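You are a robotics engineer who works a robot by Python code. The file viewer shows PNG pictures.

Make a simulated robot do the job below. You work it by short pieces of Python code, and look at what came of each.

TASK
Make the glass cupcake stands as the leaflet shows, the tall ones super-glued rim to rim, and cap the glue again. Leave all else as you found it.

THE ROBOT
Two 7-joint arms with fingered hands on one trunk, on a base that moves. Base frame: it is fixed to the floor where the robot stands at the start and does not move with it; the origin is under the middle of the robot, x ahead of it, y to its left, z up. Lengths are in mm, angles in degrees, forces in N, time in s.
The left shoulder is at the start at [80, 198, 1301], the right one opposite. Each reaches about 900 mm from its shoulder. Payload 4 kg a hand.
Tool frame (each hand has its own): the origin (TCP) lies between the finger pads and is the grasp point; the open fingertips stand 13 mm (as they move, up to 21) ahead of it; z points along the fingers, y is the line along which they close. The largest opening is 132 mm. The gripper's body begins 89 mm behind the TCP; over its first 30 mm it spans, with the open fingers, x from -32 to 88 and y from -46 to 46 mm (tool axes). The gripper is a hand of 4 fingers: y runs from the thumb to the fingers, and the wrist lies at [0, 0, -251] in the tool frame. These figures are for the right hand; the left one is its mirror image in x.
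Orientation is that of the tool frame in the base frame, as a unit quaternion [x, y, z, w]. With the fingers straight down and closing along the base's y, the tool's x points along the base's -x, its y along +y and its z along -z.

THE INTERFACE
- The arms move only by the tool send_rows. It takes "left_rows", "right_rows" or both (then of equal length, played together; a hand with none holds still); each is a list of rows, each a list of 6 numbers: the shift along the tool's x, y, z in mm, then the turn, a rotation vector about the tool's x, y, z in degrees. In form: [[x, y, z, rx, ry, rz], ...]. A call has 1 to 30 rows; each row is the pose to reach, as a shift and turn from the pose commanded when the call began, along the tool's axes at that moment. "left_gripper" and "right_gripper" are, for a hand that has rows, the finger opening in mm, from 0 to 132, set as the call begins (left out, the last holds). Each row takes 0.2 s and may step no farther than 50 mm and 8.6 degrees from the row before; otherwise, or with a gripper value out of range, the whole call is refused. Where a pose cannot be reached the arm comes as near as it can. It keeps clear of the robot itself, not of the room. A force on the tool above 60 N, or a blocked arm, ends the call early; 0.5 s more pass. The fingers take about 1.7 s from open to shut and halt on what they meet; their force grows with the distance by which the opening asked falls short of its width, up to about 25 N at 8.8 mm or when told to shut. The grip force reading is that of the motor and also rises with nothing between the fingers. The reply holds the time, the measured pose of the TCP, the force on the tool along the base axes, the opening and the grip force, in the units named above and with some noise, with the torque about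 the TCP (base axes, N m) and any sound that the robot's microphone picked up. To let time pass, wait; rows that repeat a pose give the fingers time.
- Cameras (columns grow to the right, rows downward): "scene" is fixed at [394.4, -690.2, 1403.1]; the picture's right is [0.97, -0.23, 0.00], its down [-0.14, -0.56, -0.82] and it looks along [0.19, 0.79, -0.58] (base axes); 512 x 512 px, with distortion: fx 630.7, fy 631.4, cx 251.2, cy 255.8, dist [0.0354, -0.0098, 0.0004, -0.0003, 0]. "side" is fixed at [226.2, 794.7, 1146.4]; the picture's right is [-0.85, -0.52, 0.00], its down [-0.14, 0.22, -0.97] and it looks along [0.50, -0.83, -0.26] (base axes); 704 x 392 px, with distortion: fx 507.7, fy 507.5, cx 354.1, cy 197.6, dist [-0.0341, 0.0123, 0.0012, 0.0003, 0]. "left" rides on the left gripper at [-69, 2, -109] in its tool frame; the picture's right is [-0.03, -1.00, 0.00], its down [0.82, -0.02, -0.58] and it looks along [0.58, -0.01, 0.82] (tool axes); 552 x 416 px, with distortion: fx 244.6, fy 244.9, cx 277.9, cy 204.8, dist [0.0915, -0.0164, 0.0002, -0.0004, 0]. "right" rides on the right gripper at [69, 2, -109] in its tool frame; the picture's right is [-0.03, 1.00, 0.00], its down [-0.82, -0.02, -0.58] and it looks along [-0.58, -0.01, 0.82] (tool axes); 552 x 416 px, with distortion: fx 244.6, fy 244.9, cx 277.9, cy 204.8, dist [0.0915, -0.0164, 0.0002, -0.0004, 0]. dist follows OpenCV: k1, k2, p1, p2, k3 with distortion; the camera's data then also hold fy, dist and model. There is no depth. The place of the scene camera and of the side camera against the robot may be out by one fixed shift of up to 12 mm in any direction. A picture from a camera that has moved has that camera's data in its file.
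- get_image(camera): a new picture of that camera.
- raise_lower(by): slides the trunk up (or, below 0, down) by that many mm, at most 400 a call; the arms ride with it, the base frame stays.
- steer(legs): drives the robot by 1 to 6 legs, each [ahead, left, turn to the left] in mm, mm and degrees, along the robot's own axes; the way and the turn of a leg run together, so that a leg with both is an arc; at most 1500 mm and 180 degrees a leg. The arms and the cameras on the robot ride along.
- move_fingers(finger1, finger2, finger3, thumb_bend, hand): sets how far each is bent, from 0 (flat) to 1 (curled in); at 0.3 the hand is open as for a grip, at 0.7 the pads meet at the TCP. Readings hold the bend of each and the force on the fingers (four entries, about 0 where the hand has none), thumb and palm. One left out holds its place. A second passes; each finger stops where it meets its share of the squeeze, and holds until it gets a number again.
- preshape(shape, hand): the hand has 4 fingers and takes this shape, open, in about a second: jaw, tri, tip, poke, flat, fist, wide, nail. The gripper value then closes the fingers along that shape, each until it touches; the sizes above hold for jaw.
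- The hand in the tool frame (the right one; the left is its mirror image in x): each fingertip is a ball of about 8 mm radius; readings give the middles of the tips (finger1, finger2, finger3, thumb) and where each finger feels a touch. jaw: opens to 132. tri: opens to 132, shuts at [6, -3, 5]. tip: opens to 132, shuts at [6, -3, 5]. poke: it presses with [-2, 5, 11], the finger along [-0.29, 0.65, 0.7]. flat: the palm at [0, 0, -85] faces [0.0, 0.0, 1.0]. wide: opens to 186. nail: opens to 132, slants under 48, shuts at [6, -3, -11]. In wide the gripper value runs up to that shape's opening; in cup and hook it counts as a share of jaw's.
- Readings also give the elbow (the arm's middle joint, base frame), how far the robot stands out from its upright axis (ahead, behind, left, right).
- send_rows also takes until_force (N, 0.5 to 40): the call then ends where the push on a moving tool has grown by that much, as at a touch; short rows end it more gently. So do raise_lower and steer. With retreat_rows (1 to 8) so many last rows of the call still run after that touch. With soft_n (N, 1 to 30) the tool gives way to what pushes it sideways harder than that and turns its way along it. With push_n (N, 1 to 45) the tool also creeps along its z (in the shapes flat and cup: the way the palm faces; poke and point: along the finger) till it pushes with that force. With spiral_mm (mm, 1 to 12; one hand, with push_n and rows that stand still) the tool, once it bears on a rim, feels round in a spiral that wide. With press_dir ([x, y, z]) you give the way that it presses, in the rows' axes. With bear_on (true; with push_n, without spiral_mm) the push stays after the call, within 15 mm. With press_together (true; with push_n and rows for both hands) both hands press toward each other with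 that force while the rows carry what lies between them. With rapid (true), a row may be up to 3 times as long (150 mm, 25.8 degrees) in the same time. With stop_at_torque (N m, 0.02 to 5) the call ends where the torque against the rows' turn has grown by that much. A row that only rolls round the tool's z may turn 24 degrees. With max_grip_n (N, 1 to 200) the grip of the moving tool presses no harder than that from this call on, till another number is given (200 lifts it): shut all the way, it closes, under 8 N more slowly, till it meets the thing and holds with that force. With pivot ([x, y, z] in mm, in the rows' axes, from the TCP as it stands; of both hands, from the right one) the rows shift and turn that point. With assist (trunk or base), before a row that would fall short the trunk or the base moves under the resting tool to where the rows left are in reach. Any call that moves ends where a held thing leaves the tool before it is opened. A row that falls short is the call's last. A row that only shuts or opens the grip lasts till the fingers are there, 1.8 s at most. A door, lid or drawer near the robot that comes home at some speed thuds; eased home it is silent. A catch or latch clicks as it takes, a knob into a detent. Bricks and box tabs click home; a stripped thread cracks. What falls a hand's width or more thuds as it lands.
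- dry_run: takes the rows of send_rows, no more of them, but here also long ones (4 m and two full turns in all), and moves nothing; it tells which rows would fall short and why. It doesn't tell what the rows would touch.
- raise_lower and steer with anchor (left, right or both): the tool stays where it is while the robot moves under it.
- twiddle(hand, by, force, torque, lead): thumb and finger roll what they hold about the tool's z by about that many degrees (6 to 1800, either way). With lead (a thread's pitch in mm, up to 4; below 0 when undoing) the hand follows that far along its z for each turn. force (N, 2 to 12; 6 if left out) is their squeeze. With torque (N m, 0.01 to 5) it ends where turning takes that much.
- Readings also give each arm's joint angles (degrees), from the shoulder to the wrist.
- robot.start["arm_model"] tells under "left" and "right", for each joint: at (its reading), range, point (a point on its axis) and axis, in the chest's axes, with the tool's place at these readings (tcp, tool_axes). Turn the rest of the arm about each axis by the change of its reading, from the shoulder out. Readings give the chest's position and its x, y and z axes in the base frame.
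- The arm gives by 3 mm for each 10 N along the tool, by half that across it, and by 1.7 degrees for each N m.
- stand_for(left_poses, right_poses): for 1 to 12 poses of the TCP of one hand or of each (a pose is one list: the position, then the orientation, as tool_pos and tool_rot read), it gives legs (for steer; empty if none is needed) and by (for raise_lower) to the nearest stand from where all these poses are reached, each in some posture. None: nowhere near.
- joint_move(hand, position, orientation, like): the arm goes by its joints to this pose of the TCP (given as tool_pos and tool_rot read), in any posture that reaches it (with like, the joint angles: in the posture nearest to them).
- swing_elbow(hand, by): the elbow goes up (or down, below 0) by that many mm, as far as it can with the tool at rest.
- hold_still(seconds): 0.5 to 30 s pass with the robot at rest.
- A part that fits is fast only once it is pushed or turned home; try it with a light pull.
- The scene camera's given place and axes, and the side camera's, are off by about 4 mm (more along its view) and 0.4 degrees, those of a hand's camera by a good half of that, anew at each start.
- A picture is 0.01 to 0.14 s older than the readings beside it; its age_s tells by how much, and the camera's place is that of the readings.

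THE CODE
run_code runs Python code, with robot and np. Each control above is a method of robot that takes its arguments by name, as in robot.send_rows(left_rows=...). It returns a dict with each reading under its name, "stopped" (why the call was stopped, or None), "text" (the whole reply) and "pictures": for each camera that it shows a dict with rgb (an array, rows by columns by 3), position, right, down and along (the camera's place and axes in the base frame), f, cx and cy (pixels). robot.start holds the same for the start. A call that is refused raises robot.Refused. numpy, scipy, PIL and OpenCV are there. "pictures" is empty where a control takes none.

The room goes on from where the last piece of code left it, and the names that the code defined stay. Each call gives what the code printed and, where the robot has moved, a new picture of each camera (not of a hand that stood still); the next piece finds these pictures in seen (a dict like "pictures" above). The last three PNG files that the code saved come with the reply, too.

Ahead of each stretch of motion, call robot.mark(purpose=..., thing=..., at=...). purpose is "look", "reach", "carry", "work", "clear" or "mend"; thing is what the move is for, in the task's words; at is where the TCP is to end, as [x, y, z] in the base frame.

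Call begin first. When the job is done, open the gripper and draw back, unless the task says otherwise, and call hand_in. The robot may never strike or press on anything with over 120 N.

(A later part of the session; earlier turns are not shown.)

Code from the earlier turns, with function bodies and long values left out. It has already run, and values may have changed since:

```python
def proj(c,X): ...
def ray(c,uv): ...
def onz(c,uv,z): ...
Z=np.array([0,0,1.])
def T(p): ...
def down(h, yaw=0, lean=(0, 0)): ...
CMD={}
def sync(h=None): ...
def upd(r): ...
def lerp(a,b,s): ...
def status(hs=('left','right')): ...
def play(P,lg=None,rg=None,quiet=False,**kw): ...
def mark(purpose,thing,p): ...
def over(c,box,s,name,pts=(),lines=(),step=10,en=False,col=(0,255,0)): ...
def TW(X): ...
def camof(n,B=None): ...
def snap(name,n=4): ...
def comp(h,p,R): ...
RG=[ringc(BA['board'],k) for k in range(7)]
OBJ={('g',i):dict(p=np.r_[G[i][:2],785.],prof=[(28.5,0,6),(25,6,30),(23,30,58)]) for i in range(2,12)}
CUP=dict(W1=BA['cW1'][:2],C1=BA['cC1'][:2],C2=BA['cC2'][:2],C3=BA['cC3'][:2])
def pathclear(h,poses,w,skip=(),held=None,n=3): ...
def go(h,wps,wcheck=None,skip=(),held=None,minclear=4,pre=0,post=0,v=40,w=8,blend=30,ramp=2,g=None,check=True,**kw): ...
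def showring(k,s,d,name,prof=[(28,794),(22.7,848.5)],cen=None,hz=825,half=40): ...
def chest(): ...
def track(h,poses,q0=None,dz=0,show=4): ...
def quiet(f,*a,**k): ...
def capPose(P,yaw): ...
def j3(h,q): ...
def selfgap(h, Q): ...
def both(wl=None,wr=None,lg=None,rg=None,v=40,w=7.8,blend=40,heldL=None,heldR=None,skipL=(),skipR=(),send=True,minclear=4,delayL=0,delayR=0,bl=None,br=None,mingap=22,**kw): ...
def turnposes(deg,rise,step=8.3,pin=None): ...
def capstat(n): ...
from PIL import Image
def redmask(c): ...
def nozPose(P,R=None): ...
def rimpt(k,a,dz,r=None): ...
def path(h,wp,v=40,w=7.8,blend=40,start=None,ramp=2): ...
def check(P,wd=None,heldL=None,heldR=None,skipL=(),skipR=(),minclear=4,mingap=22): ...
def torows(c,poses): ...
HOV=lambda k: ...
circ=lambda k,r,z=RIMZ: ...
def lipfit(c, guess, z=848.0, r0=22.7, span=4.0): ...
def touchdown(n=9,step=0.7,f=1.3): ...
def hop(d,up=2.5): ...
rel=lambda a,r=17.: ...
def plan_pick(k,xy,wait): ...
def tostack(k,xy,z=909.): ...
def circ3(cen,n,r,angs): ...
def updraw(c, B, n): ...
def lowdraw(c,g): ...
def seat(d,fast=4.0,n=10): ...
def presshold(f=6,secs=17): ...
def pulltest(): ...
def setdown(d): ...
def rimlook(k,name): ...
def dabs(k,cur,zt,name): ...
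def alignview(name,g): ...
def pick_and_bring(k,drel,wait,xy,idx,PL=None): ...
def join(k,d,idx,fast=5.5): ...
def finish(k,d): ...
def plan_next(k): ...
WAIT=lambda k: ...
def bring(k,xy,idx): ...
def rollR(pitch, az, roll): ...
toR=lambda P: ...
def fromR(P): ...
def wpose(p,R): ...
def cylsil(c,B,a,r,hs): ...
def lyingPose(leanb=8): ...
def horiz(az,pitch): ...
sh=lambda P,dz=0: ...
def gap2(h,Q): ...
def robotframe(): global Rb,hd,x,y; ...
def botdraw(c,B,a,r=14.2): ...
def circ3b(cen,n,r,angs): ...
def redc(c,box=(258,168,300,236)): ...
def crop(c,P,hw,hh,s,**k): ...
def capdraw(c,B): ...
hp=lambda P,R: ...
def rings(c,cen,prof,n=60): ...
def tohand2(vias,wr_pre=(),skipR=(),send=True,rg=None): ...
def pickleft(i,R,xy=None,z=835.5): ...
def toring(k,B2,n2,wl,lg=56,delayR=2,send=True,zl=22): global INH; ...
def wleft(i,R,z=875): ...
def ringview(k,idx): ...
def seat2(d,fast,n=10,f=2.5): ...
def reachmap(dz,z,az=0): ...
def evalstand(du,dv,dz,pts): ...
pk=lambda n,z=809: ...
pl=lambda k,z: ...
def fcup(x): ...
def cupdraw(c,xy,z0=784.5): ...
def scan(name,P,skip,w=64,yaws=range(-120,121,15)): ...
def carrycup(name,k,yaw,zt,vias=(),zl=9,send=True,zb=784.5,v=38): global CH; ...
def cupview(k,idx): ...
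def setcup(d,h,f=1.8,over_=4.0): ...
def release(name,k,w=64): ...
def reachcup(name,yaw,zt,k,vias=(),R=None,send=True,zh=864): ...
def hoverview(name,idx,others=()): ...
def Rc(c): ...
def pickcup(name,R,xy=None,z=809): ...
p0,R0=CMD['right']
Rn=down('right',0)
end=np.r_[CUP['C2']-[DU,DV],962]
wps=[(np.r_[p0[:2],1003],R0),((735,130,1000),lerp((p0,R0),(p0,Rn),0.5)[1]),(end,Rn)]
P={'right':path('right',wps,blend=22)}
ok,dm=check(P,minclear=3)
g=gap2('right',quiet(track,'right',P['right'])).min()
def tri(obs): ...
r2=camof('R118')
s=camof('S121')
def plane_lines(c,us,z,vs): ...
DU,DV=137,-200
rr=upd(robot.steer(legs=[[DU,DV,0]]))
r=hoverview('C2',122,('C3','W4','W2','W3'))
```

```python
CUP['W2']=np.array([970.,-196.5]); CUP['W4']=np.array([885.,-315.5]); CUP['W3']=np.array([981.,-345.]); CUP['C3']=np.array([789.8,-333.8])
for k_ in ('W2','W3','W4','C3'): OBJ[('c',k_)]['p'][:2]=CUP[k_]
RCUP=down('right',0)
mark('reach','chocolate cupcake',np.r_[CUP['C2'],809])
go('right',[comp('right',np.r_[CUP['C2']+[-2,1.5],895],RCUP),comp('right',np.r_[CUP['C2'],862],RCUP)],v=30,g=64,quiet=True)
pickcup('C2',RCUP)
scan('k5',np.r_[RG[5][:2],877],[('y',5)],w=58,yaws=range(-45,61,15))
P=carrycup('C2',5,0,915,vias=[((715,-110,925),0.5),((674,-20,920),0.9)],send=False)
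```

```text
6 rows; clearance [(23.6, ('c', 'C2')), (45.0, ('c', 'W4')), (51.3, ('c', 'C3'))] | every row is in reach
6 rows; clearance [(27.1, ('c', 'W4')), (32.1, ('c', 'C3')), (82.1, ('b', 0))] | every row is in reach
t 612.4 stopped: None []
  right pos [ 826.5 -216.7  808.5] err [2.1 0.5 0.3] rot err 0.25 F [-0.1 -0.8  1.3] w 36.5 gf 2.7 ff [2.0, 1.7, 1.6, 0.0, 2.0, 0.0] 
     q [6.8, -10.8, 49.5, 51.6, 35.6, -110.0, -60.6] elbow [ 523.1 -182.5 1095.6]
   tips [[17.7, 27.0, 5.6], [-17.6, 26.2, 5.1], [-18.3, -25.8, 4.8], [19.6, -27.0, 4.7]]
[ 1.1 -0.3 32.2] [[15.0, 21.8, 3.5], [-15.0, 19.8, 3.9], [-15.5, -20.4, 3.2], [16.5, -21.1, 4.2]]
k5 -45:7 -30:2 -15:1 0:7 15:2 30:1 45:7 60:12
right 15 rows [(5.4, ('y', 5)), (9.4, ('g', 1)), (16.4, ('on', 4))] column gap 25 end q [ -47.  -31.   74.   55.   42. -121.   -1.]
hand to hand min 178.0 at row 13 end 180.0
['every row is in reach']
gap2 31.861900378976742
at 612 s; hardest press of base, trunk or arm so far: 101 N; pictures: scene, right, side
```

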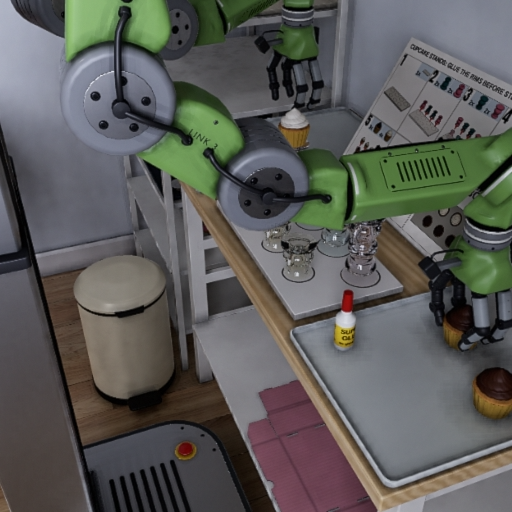

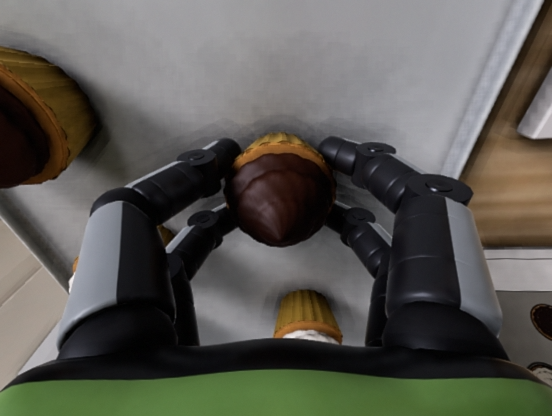

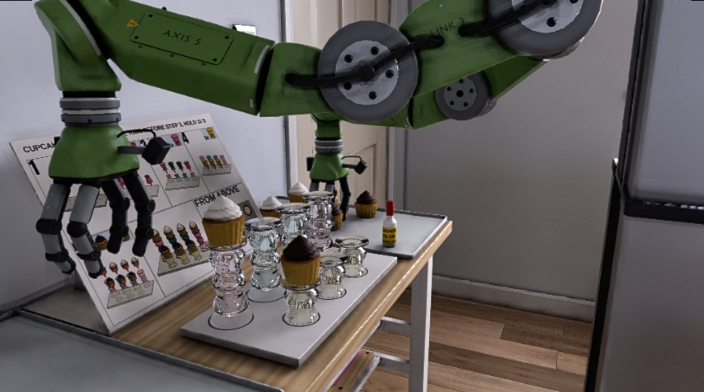

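```python
scan('k5',np.r_[RG[5][:2],877],[('y',5)],w=58,yaws=range(45,136,10))
P=carrycup('C2',5,60,925,vias=[((772,-110,962),0.35),((715,5,960),0.75)],send=False)
```

```text
k5 45:7 55:9 65:13 75:8 85:8 95:7 105:8 115:12 125:9 135:7
right 16 rows [(5.4, ('y', 5)), (16.0, ('g', 7)), (19.8, ('on', 4))] column gap 29 end q [ -47.  -27.   66.   63.   45. -126.  -58.]
hand to hand min 179.0 at row 14 end 181.0
['every row is in reach']
gap2 40.74189208421595
at 612 s; hardest press of base, trunk or arm so far: 101 N; pictures: scene, side
```

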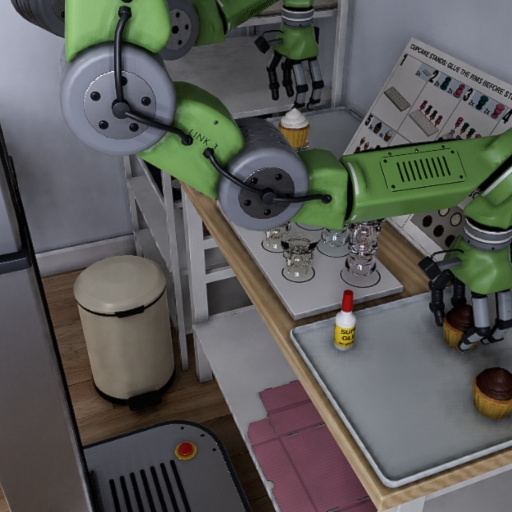

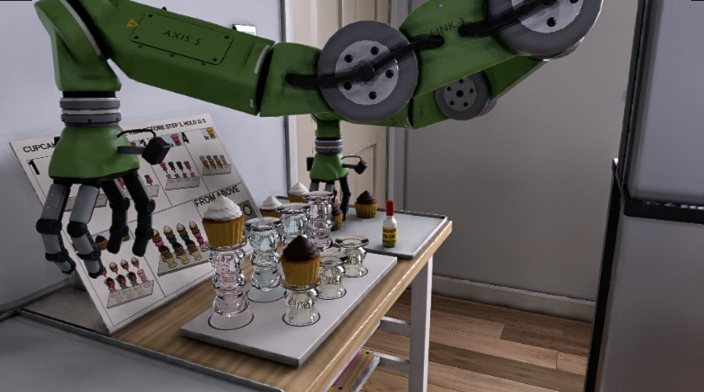

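```python
carrycup('C2',5,63,927,vias=[((772,-110,965),0.35),((712,5,962),0.75)],zl=10)
b=cupview(5,123)
```

```text
right 16 rows [(6.4, ('y', 5)), (18.4, ('g', 7)), (21.7, ('on', 4))] column gap 29 end q [ -47.  -27.   65.   63.   45. -127.  -61.]
hand to hand min 179.0 at row 14 end 181.0
['every row is in reach']
gap2 40.628374664734565
t 616.0 stopped: None []
  right pos [671.3  96.7 888.1] err [2.7 1.  2.1] rot err 0.25 F [0.2 0.1 0.1] w 37.3 gf 3.1 ff [2.2, 1.9, 1.6, 0.1, 2.6, 0.0] 
     q [-46.9, -27.1, 66.6, 62.9, 45.5, -127.8, -60.3] elbow [ 461.3 -130.3 1111.3]
[ 0.3  0.2 31.8] [[14.9, 21.7, 3.9], [-14.6, 21.3, 3.9], [-14.5, -20.2, 4.4], [14.5, -21.3, 4.4]]
cup bottom [671.4  96.7 864.1] stand [670.8  96.2] 852.3
at 616 s; hardest press of base, trunk or arm so far: 101 N; pictures: scene, right, side, a.png
```

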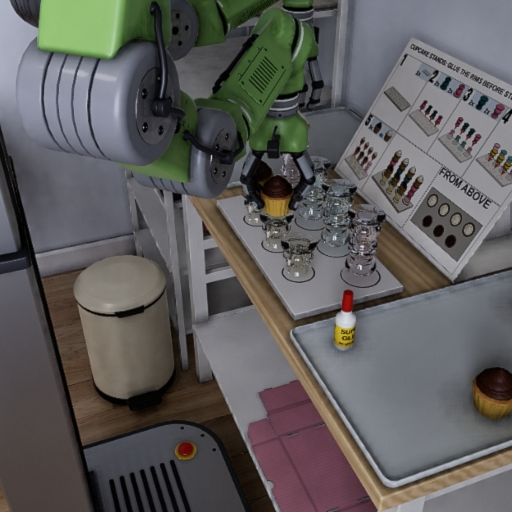

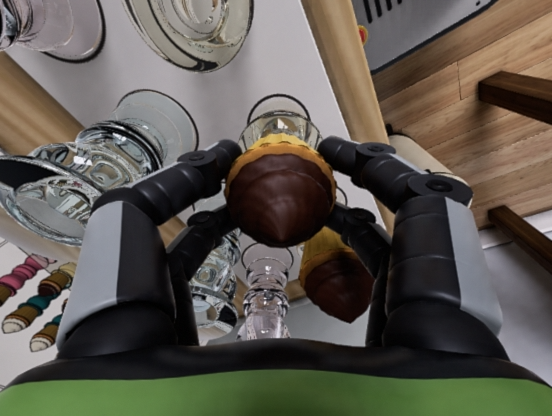

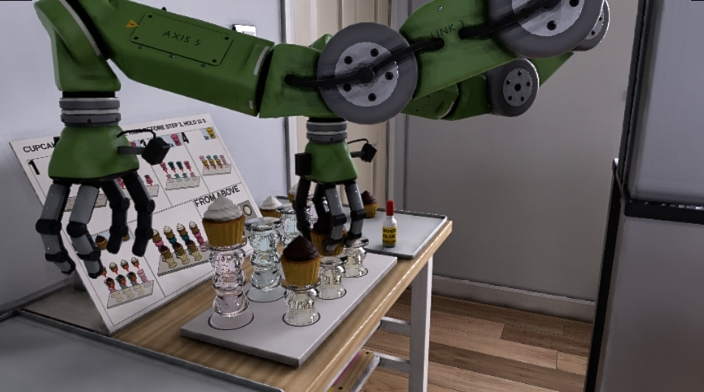

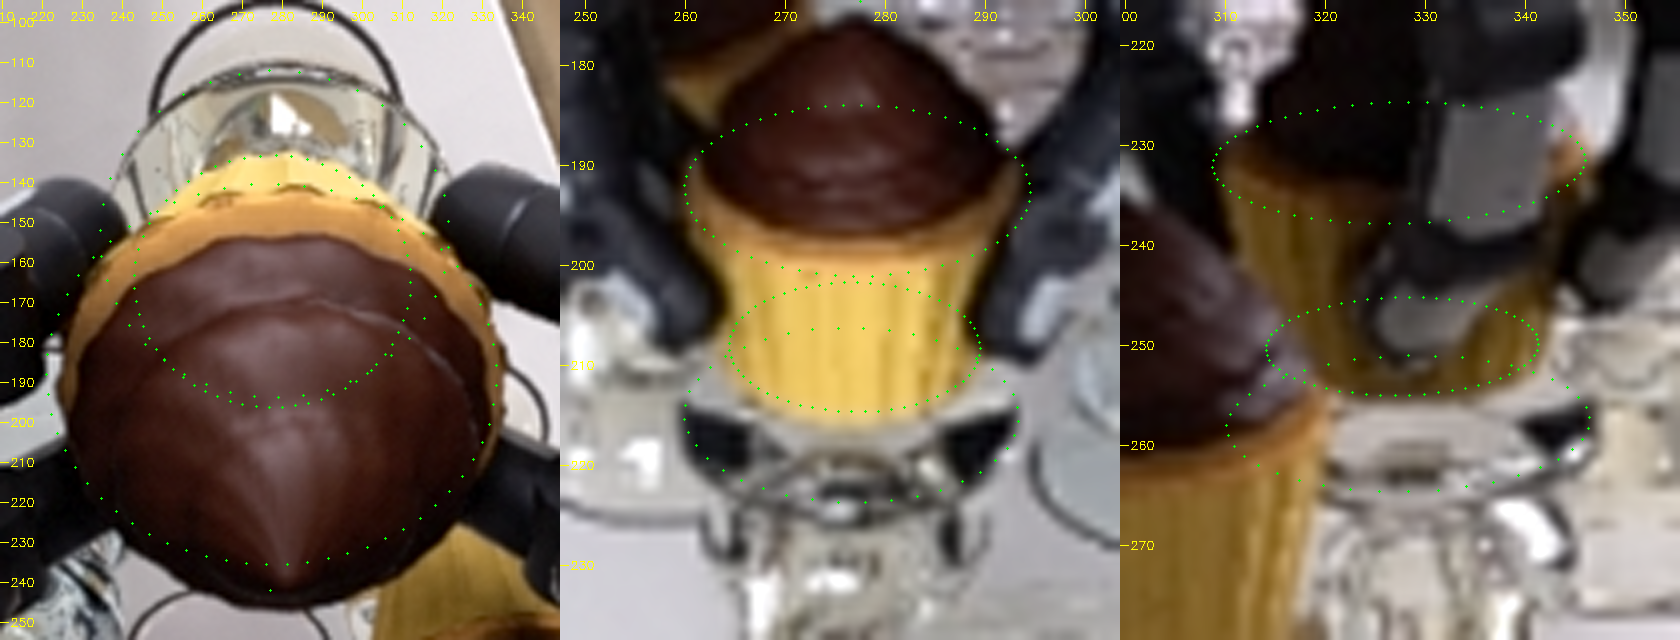

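```python
setcup((0,0),10.5,over_=6)
b=cupview(5,124)
```

```text
t 617.8 stopped: stopped in row 7 (right hand): the force on the tool changed by as much as was asked; the commanded pose now lies on the row's line, as far along as the tool got []
  right pos [670.6  97.9 876.9] err [0. 0. 0.] rot err 0.00 F [-0.2  0.1 -0.7] w 37.3 gf 3.6 ff [2.2, 1.9, 1.3, 0.0, 2.4, 0.0] 
     q [-47.0, -26.5, 64.6, 62.8, 44.1, -125.5, -61.5] elbow [ 458.6 -127.4 1104.7]
[ 0.9 -0.2 32.1]
cup bottom [670.7  98.  852.9] stand [670.8  96.2] 852.3
at 618 s; hardest press of base, trunk or arm so far: 101 N; pictures: scene, right, side, a.png
```

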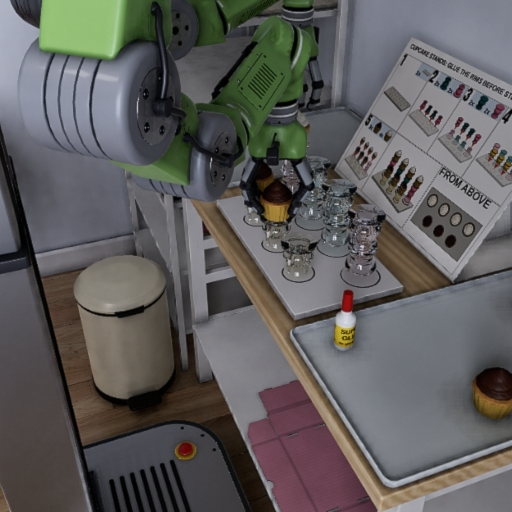

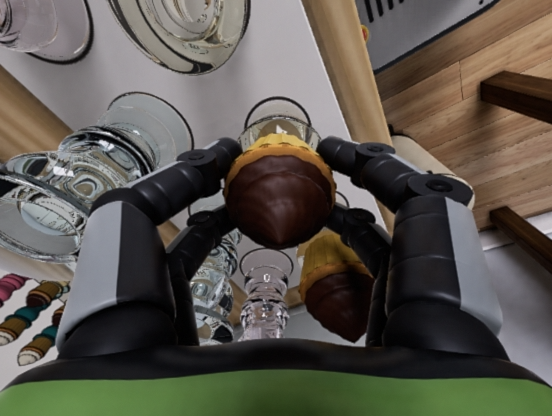

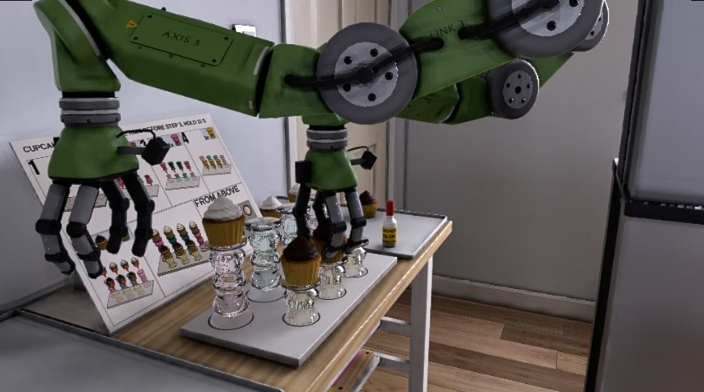

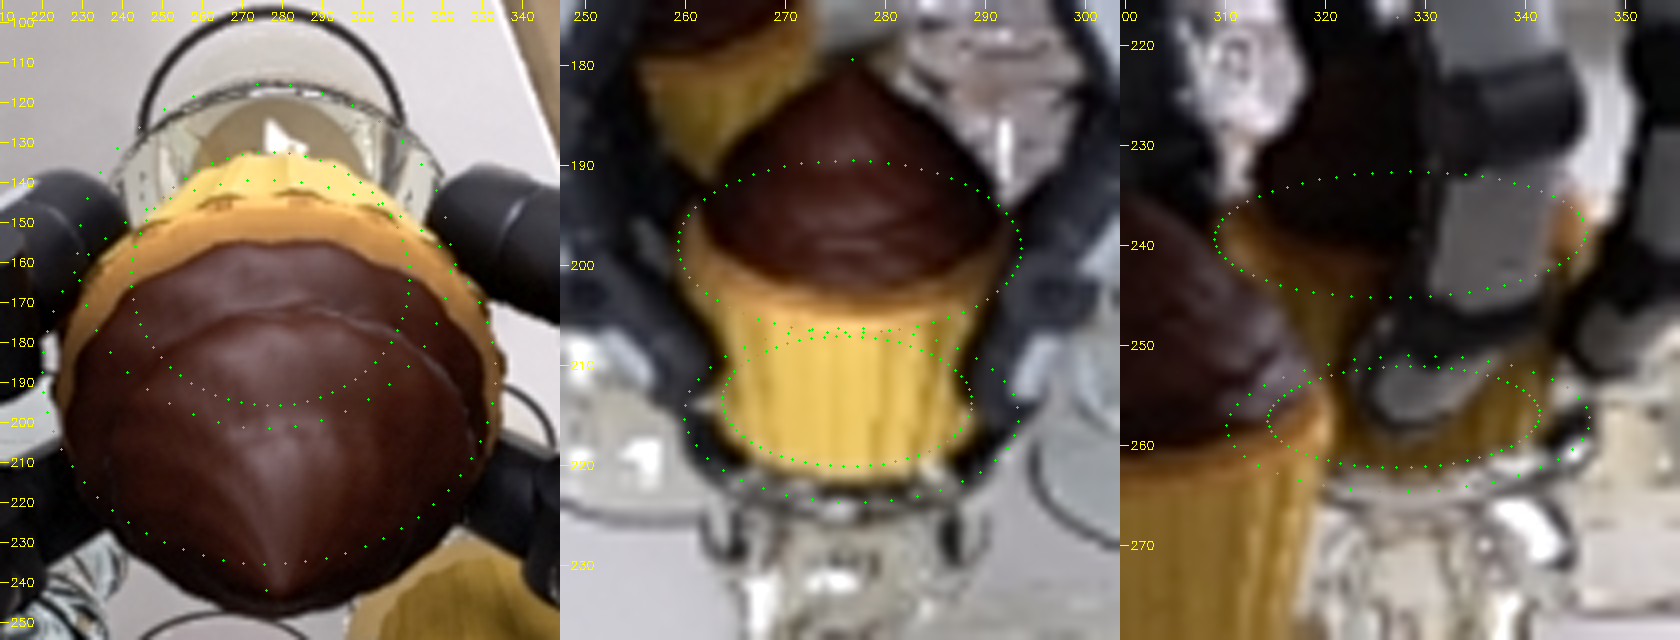

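```python
release('C2',5,58)
scan('C3',np.r_[CUP['C3'],809],[('c','C3'),'table'],yaws=range(-30,76,15))
RCUP=reachcup('C3',10,948,5,vias=[((720,-30,950),0.3)])
r=hoverview('C3',125,('W4','W2','W3'))
```

```text
t 619.6 stopped: None []
  right pos [671.   97.8 876.6] err [ 0.4 -0.1 -0.3] rot err 0.00 F [ 0.1 -0.3  0.1] w 57.3 gf 0.0 ff [0.1, 0.0, 0.1, 0.0, 0.0, 0.1] 
     q [-46.9, -26.4, 64.5, 62.8, 44.0, -125.4, -61.7] elbow [ 458.6 -127.4 1104.7]
   tips [[18.3, 35.9, 4.6], [-17.5, 36.3, 5.3], [-17.5, -35.5, 5.8], [17.8, -37.4, 4.1]]
C3 -30:18 -15:30 0:42 15:48 30:35 45:23 60:13 75:8
right 16 rows [(3.5, ('on', 5)), (19.0, ('g', 7)), (19.5, ('on', 4))] column gap 19 end q [  24.  -15.   56.   58.   43. -123.  -81.]
hand to hand min 174.0 at row 1 end 569.0
['every row is in reach']
gap2 19.806917699843154
Traceback (most recent call last):
  File "code217", line 3, in <module>
    RCUP=reachcup('C3',10,948,5,vias=[((720,-30,950),0.3)])
  File "code206", line 12, in reachcup
    assert ok and g>22
           ^^^^^^^^^^^
AssertionError
at 620 s; hardest press of base, trunk or arm so far: 101 N; pictures: scene, right, side
```

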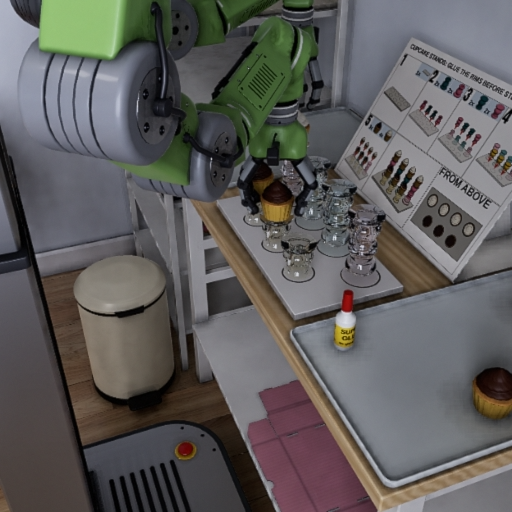

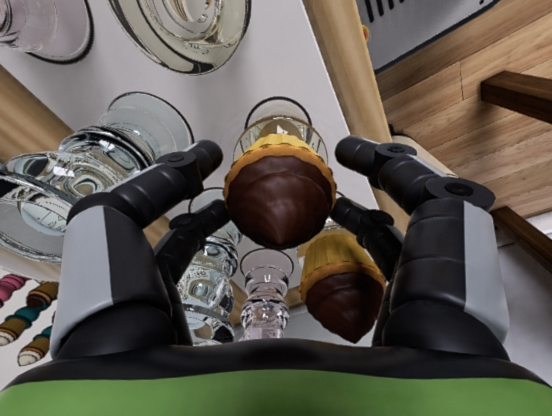

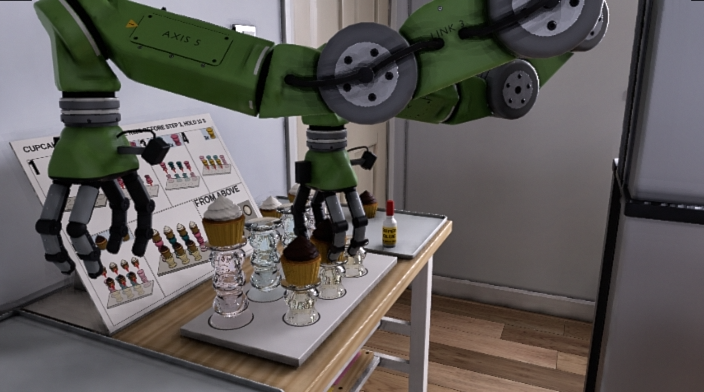

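```python
def reachcup(name,yaw,zt,k,vias=(),R=None,send=True,zh=864,rg=63):
    p0,R0=CMD['right']; Rq=down('right',yaw) if R is None else R
    a=comp('right',np.r_[CUP[name],809]-Rq[:,2]*(zh-809),Rq)
    wps=[(np.r_[p0[:2],zt],R0)]+[(np.array(x,float),lerp((p0,R0),a,f)[1]) for x,f in vias]+[(a[0]+Z*max(35,min(zt,915)-zh),a[1]),a]
    P={'right':path('right',wps,blend=35)}
    ok,dm=check(P,wd={'right':rg},minclear=3); g=gap2('right',quiet(track,'right',P['right'])).min(); print('gap2',g)
    if not send: return P
    assert ok and g>22
    mark('reach',('chocolate' if name[0]=='C' else 'white')+' cupcake',np.r_[CUP[name],809])
    play(P,rg=rg); return Rq
RCUP=reachcup('C3',12,948,5,vias=[((745,-15,950),0.3),((800,-170,930),0.65)])
r=hoverview('C3',125,('W4','W2','W3'))
```

```text
right 17 rows [(6.1, ('on', 5)), (10.2, ('g', 1)), (17.3, ('g', 7))] column gap 33 end q [  24.  -15.   56.   58.   43. -123.  -83.]
hand to hand min 174.0 at row 1 end 569.0
['every row is in reach']
gap2 37.485345228148944
t 624.0 stopped: None []
  right pos [ 788.7 -335.4  863.9] err [-0.7 -1.8 -0.4] rot err 0.33 F [0.6 0.5 0.3] w 62.6 gf 0.1 ff [0.0, 0.0, 0.1, 0.0, 0.1, 0.1] 
     q [24.5, -15.5, 57.7, 57.1, 42.7, -123.2, -83.7] elbow [ 505.6 -211.7 1101.1]
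at 624 s; hardest press of base, trunk or arm so far: 101 N; pictures: scene, right, side, a.png
```

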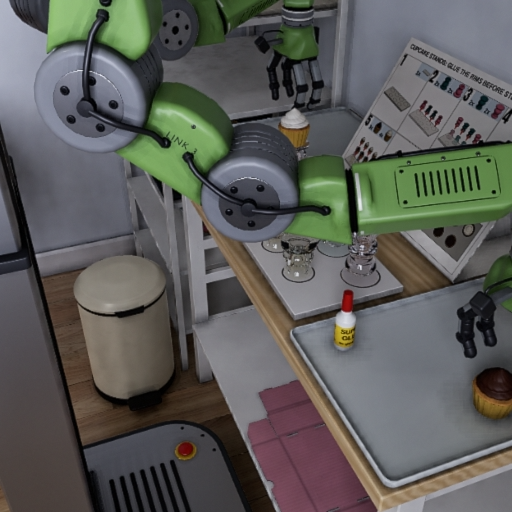

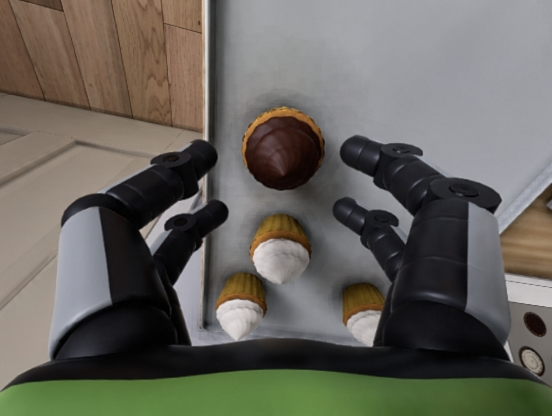

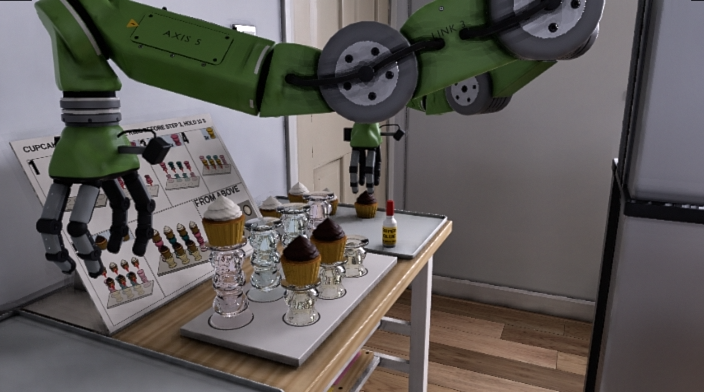

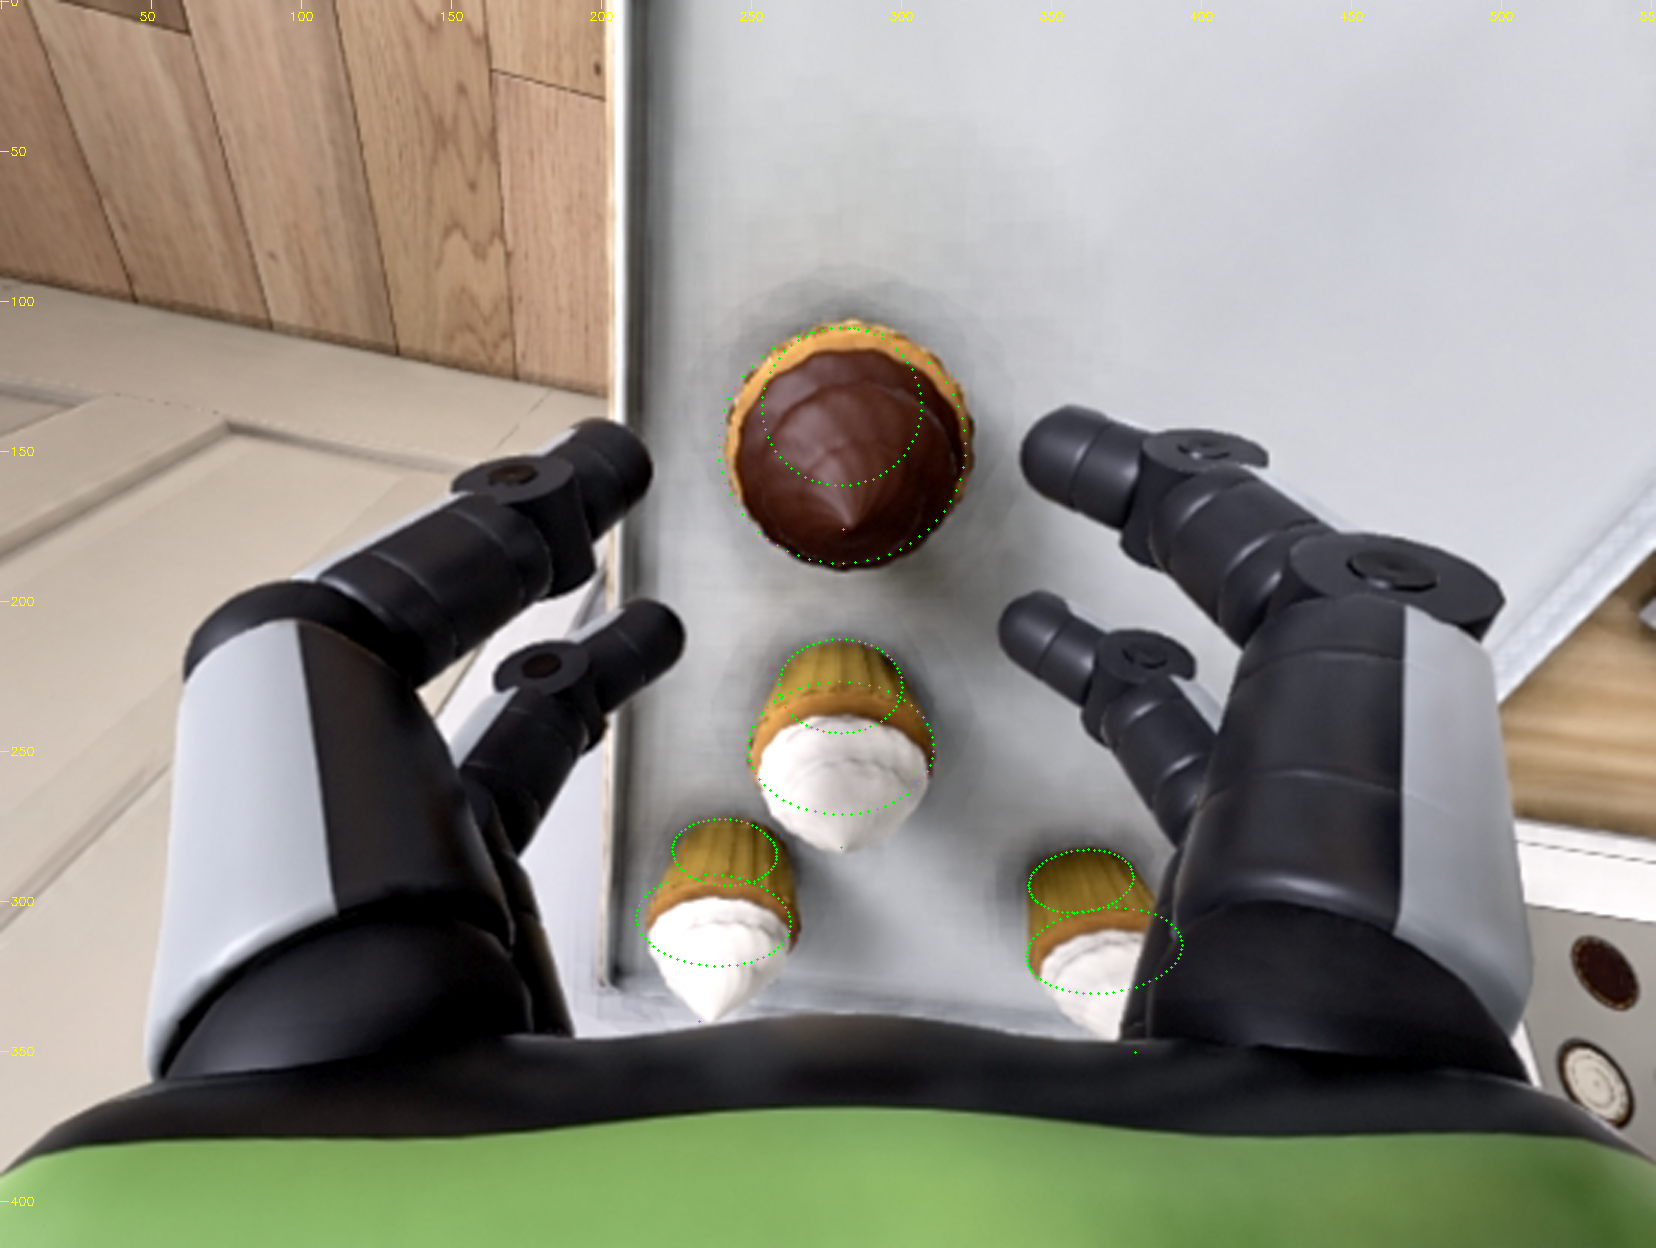

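```python
CUP['W3']=np.array([980.,-341.]); OBJ[('c','W3')]['p'][:2]=CUP['W3']
pickcup('C3',RCUP,xy=(788.8,-332.8))
scan('k6',np.r_[RG[6][:2],877],[('y',6)],w=58,yaws=range(-10,80,8))
P=carrycup('C3',6,63,900,vias=[((797,-170,950),0.35),((742,-35,964),0.75)],zl=10,send=False)
Q=track('right',P['right'],show=8); print(np.round(gap2('right',Q)),np.round(selfgap('right',Q)))
```

```text
6 rows; clearance [(48.9, ('c', 'W4')), (126.8, ('c', 'W3')), (128.8, ('b', 0))] | every row is in reach
t 626.8 stopped: None []
  right pos [ 789.7 -333.2  807. ] err [ 0.2 -2.2 -2.4] rot err 0.26 F [-0.6 -0.   0.3] w 38.8 gf 3.5 ff [1.7, 1.2, 1.6, 0.1, 1.5, 0.0] 
     q [24.1, -12.0, 48.9, 54.7, 36.5, -111.9, -89.0] elbow [ 511.1 -206.8 1086. ]
   tips [[18.2, 25.8, 5.3], [-18.1, 26.6, 3.7], [-17.3, -26.7, 5.0], [18.2, -27.1, 4.7]]
[ 0.1 -0.2 32. ] [[15.7, 20.5, 3.7], [-14.7, 20.1, 3.2], [-15.0, -19.8, 4.7], [15.0, -20.9, 4.2]]
k6 -10:6 -2:10 6:8 14:5 22:4 30:5 38:8 46:7 54:9 62:12 70:10 78:8
right 16 rows [(7.6, ('y', 6)), (8.5, ('g', 1)), (22.6, ('on', 5))] column gap 27 end q [ -35.  -42.   70.   74.   45. -128.  -72.]
hand to hand min 255.0 at row 14 end 257.0
['every row is in reach']
gap2 33.064482184467224
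right max err [0. 0.] max step [5.9 3.5 6.4 4.  4.2 7.1 4.3]
     [  23.9  -12.9   50.9   55.4   37.8 -114.2  -87.6]
     [  23.5  -17.2   61.4   57.    44.7 -126.2  -80.7]
     [  15.3  -23.7   70.5   59.    49.7 -133.9  -73.9]
     [   4.9  -27.4   76.1   59.3   52.5 -137.9  -68.4]
     [  -5.9  -32.    80.5   60.9   54.4 -140.6  -64.9]
     [ -17.4  -36.2   83.3   63.    55.4 -141.9  -62.6]
     [ -28.1  -40.7   79.8   69.    52.4 -137.9  -65.3]
     [ -35.4  -41.9   70.4   73.7   45.4 -127.6  -71.9]
[61. 56. 49. 41. 35. 33. 35. 38. 41. 48. 57. 68. 77. 87. 92. 92.] [74. 70. 63. 53. 44. 37. 32. 27. 35. 45. 56. 67. 78. 88. 92. 91.]
at 627 s; hardest press of base, trunk or arm so far: 101 N; pictures: scene, right, side
```

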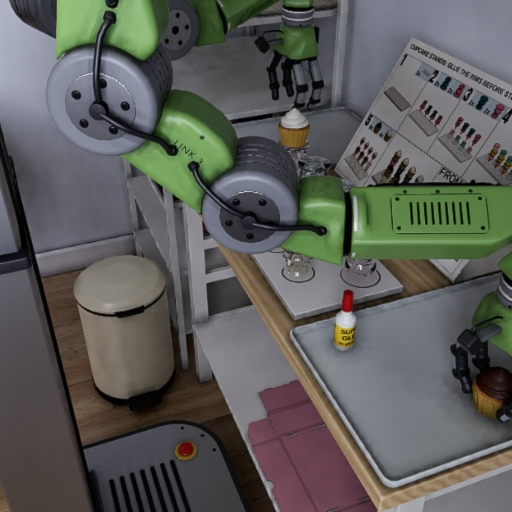

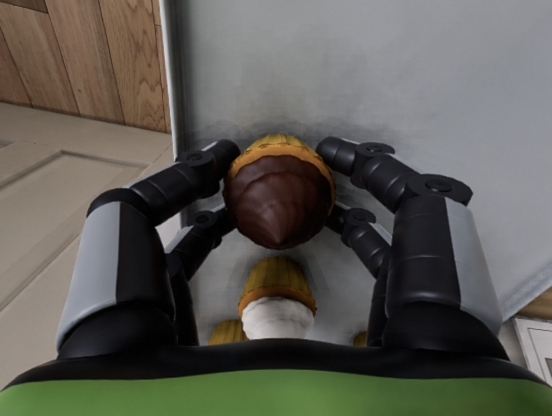

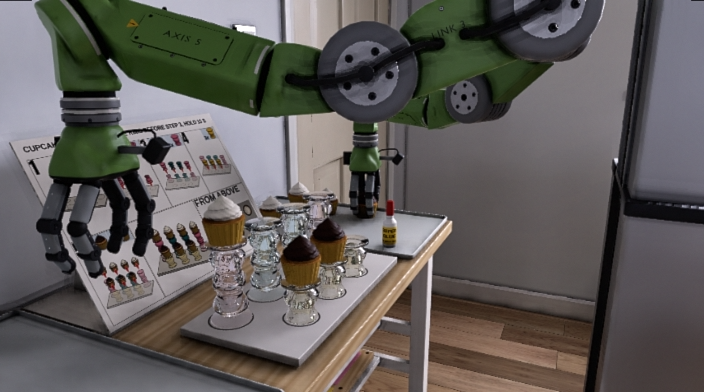

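```python
vias=[((806,-170,952),0.35),((748,-40,968),0.7),((686,-1,955),0.97)]
carrycup('C3',6,63,900,vias=vias,zl=10)
b=cupview(6,126)
```

```text
right 16 rows [(7.6, ('y', 6)), (21.5, ('g', 1)), (22.6, ('on', 5))] column gap 31 end q [ -35.  -42.   70.   74.   45. -128.  -72.]
hand to hand min 255.0 at row 13 end 257.0
['every row is in reach']
gap2 36.33567511561456
t 630.5 stopped: None []
  right pos [670.5   8.  886. ] err [-0.6 -0.4 -1.2] rot err 0.17 F [ 0.3 -0.2 -1.2] w 39.0 gf 2.7 ff [2.1, 1.6, 1.7, 0.0, 1.9, 0.0] 
     q [-35.5, -41.4, 68.9, 75.7, 46.3, -128.8, -71.1] elbow [ 419.2 -171.7 1106.1]
[-0.3  0.1 31.7] [[14.8, 21.1, 2.7], [-15.6, 19.2, 2.9], [-14.8, -20.4, 4.5], [14.6, -21.3, 3.1]]
cup bottom [670.6   8.1 863.5] stand [671.2   6.3] 852.3
at 631 s; hardest press of base, trunk or arm so far: 101 N; pictures: scene, right, side, a.png
```

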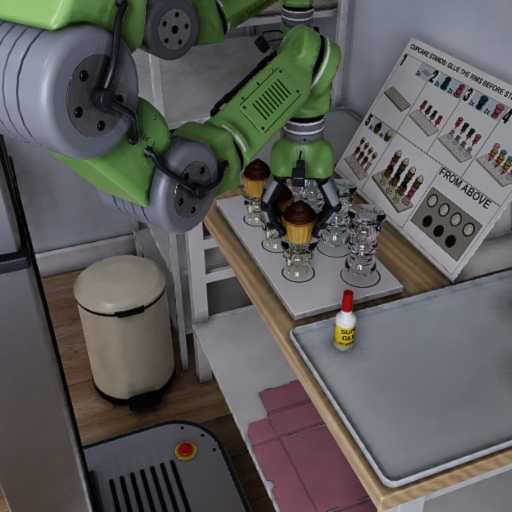

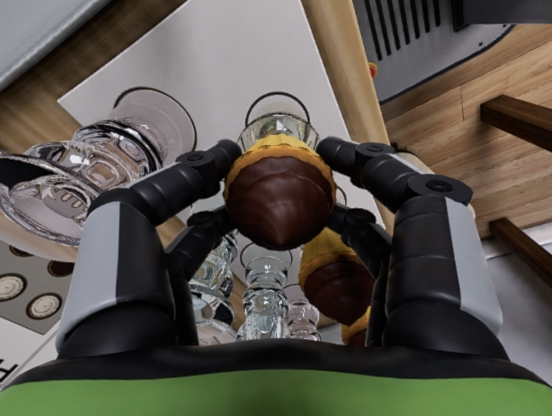

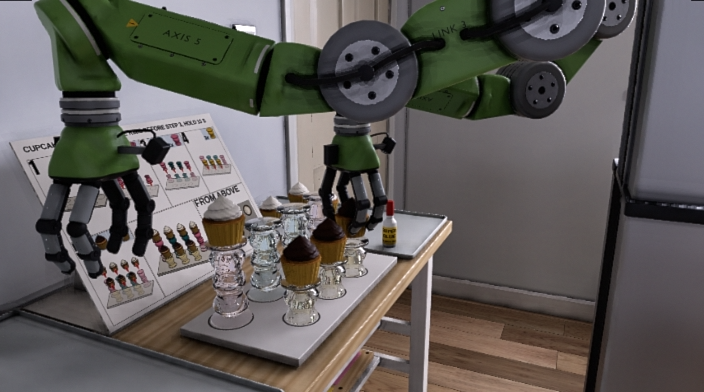

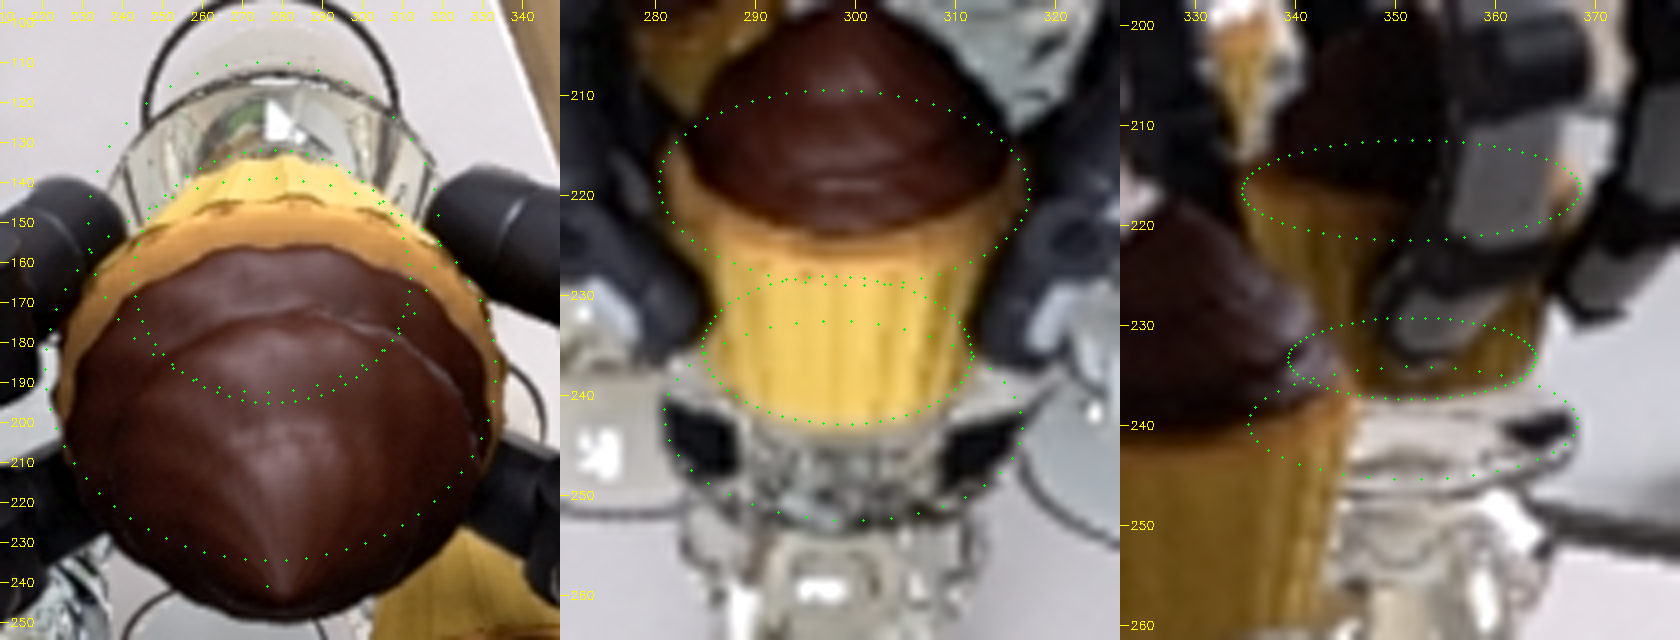

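```python
setcup((0.2,-1.0),10.5,over_=6)
b=cupview(6,127)
```

```text
t 632.6 stopped: stopped in row 8 (right hand): the force on the tool changed by as much as was asked; the commanded pose now lies on the row's line, as far along as the tool got []
  right pos [670.5   7.4 875.4] err [0. 0. 0.] rot err 0.00 F [ 0.3 -0.5 -1.2] w 39.1 gf 2.6 ff [2.1, 1.6, 1.9, 0.0, 2.0, 0.0] 
     q [-35.3, -40.7, 66.8, 75.7, 44.7, -126.4, -72.8] elbow [ 418.  -172.6 1102.2]
[-0.4  0.1 31.8]
cup bottom [670.7   7.5 852.9] stand [671.2   6.3] 852.3
at 633 s; hardest press of base, trunk or arm so far: 101 N; pictures: scene, right, side, a.png
```

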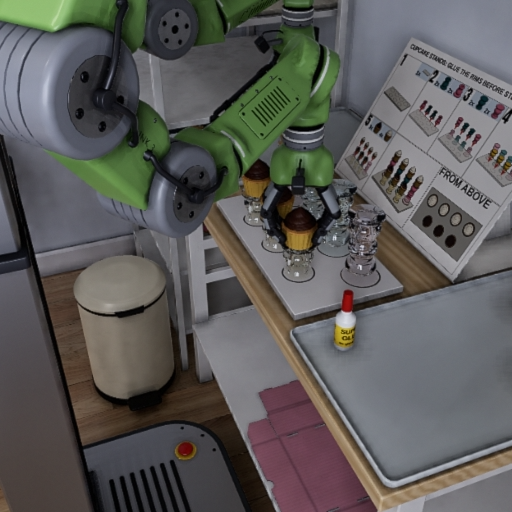

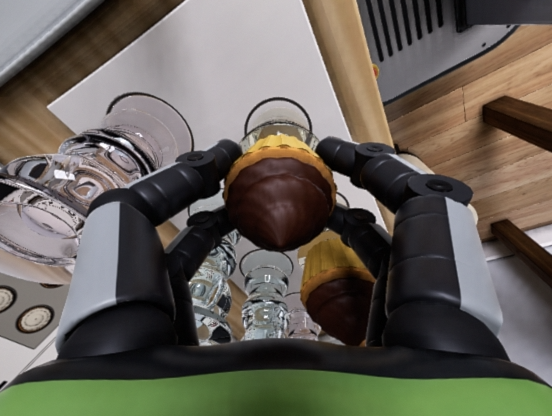

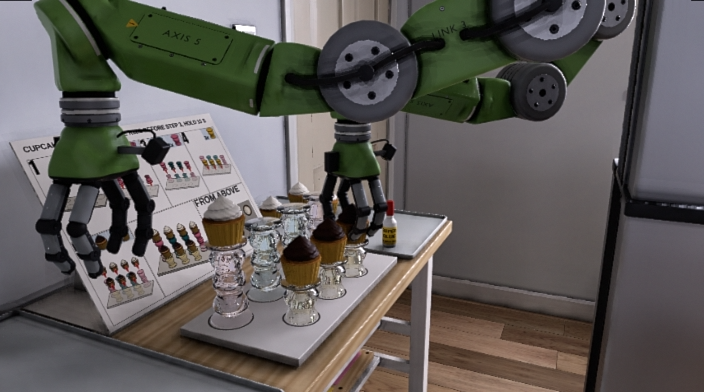

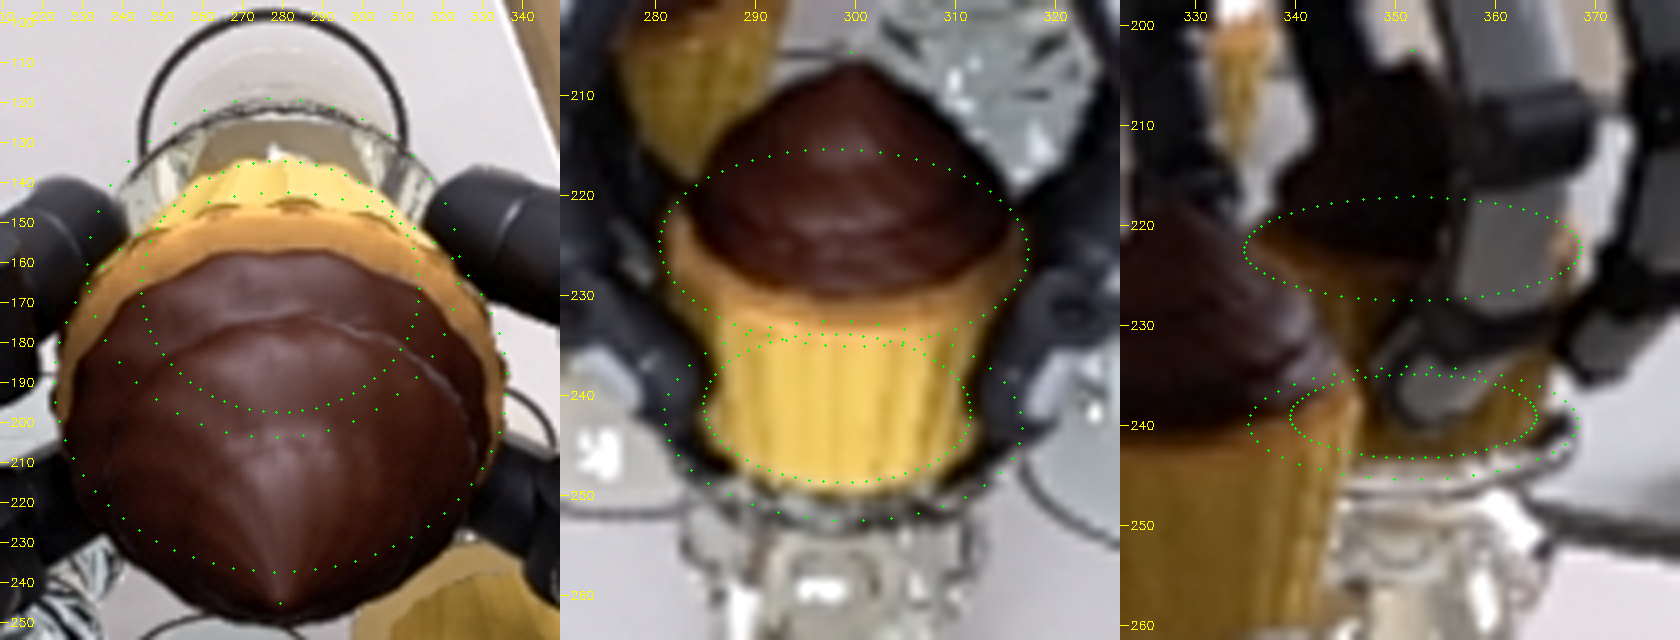

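```python
release('C3',6,58)
scan('W4',np.r_[CUP['W4'],809],[('c','W4'),'table'],yaws=range(-30,46,15))
RCUP=reachcup('W4',-5,952,6,vias=[((750,-40,958),0.3),((830,-190,935),0.7)])
r=hoverview('W4',128,('W2','W3'))
```

```text
t 634.0 stopped: None []
  right pos [670.5   7.5 875.8] err [0.  0.1 0.4] rot err 0.00 F [ 0.9  0.3 -0.7] w 57.3 gf 0.1 ff [0.1, 0.0, 0.1, 0.0, 0.0, 0.1] 
     q [-35.3, -40.7, 66.8, 75.7, 44.7, -126.4, -72.8] elbow [ 420.3 -172.9 1102.4]
   tips [[18.1, 36.2, 4.7], [-18.1, 35.9, 5.8], [-18.2, -36.3, 4.9], [18.3, -35.7, 4.3]]
W4 -30:40 -15:52 0:40 15:27 30:17 45:10
right 15 rows [(6.1, ('on', 6)), (17.4, ('g', 1)), (23.7, ('y', 6))] column gap 35 end q [  18.    7.   48.   39.   38. -115.  -64.]
hand to hand min 256.0 at row 1 end 553.0
['every row is in reach']
gap2 46.38466229152408
t 637.5 stopped: None []
  right pos [ 885.  -316.9  860.4] err [ 0.  -1.3 -3.2] rot err 0.41 F [ 1.  -0.1 -0.6] w 62.9 gf 0.1 ff [0.1, 0.0, 0.0, 0.0, 0.0, 0.0] 
     q [17.9, 6.8, 49.3, 37.6, 38.4, -115.2, -64.5] elbow [ 592.8 -225.5 1129.6]
at 637 s; hardest press of base, trunk or arm so far: 101 N; pictures: scene, right, side, a.png
```

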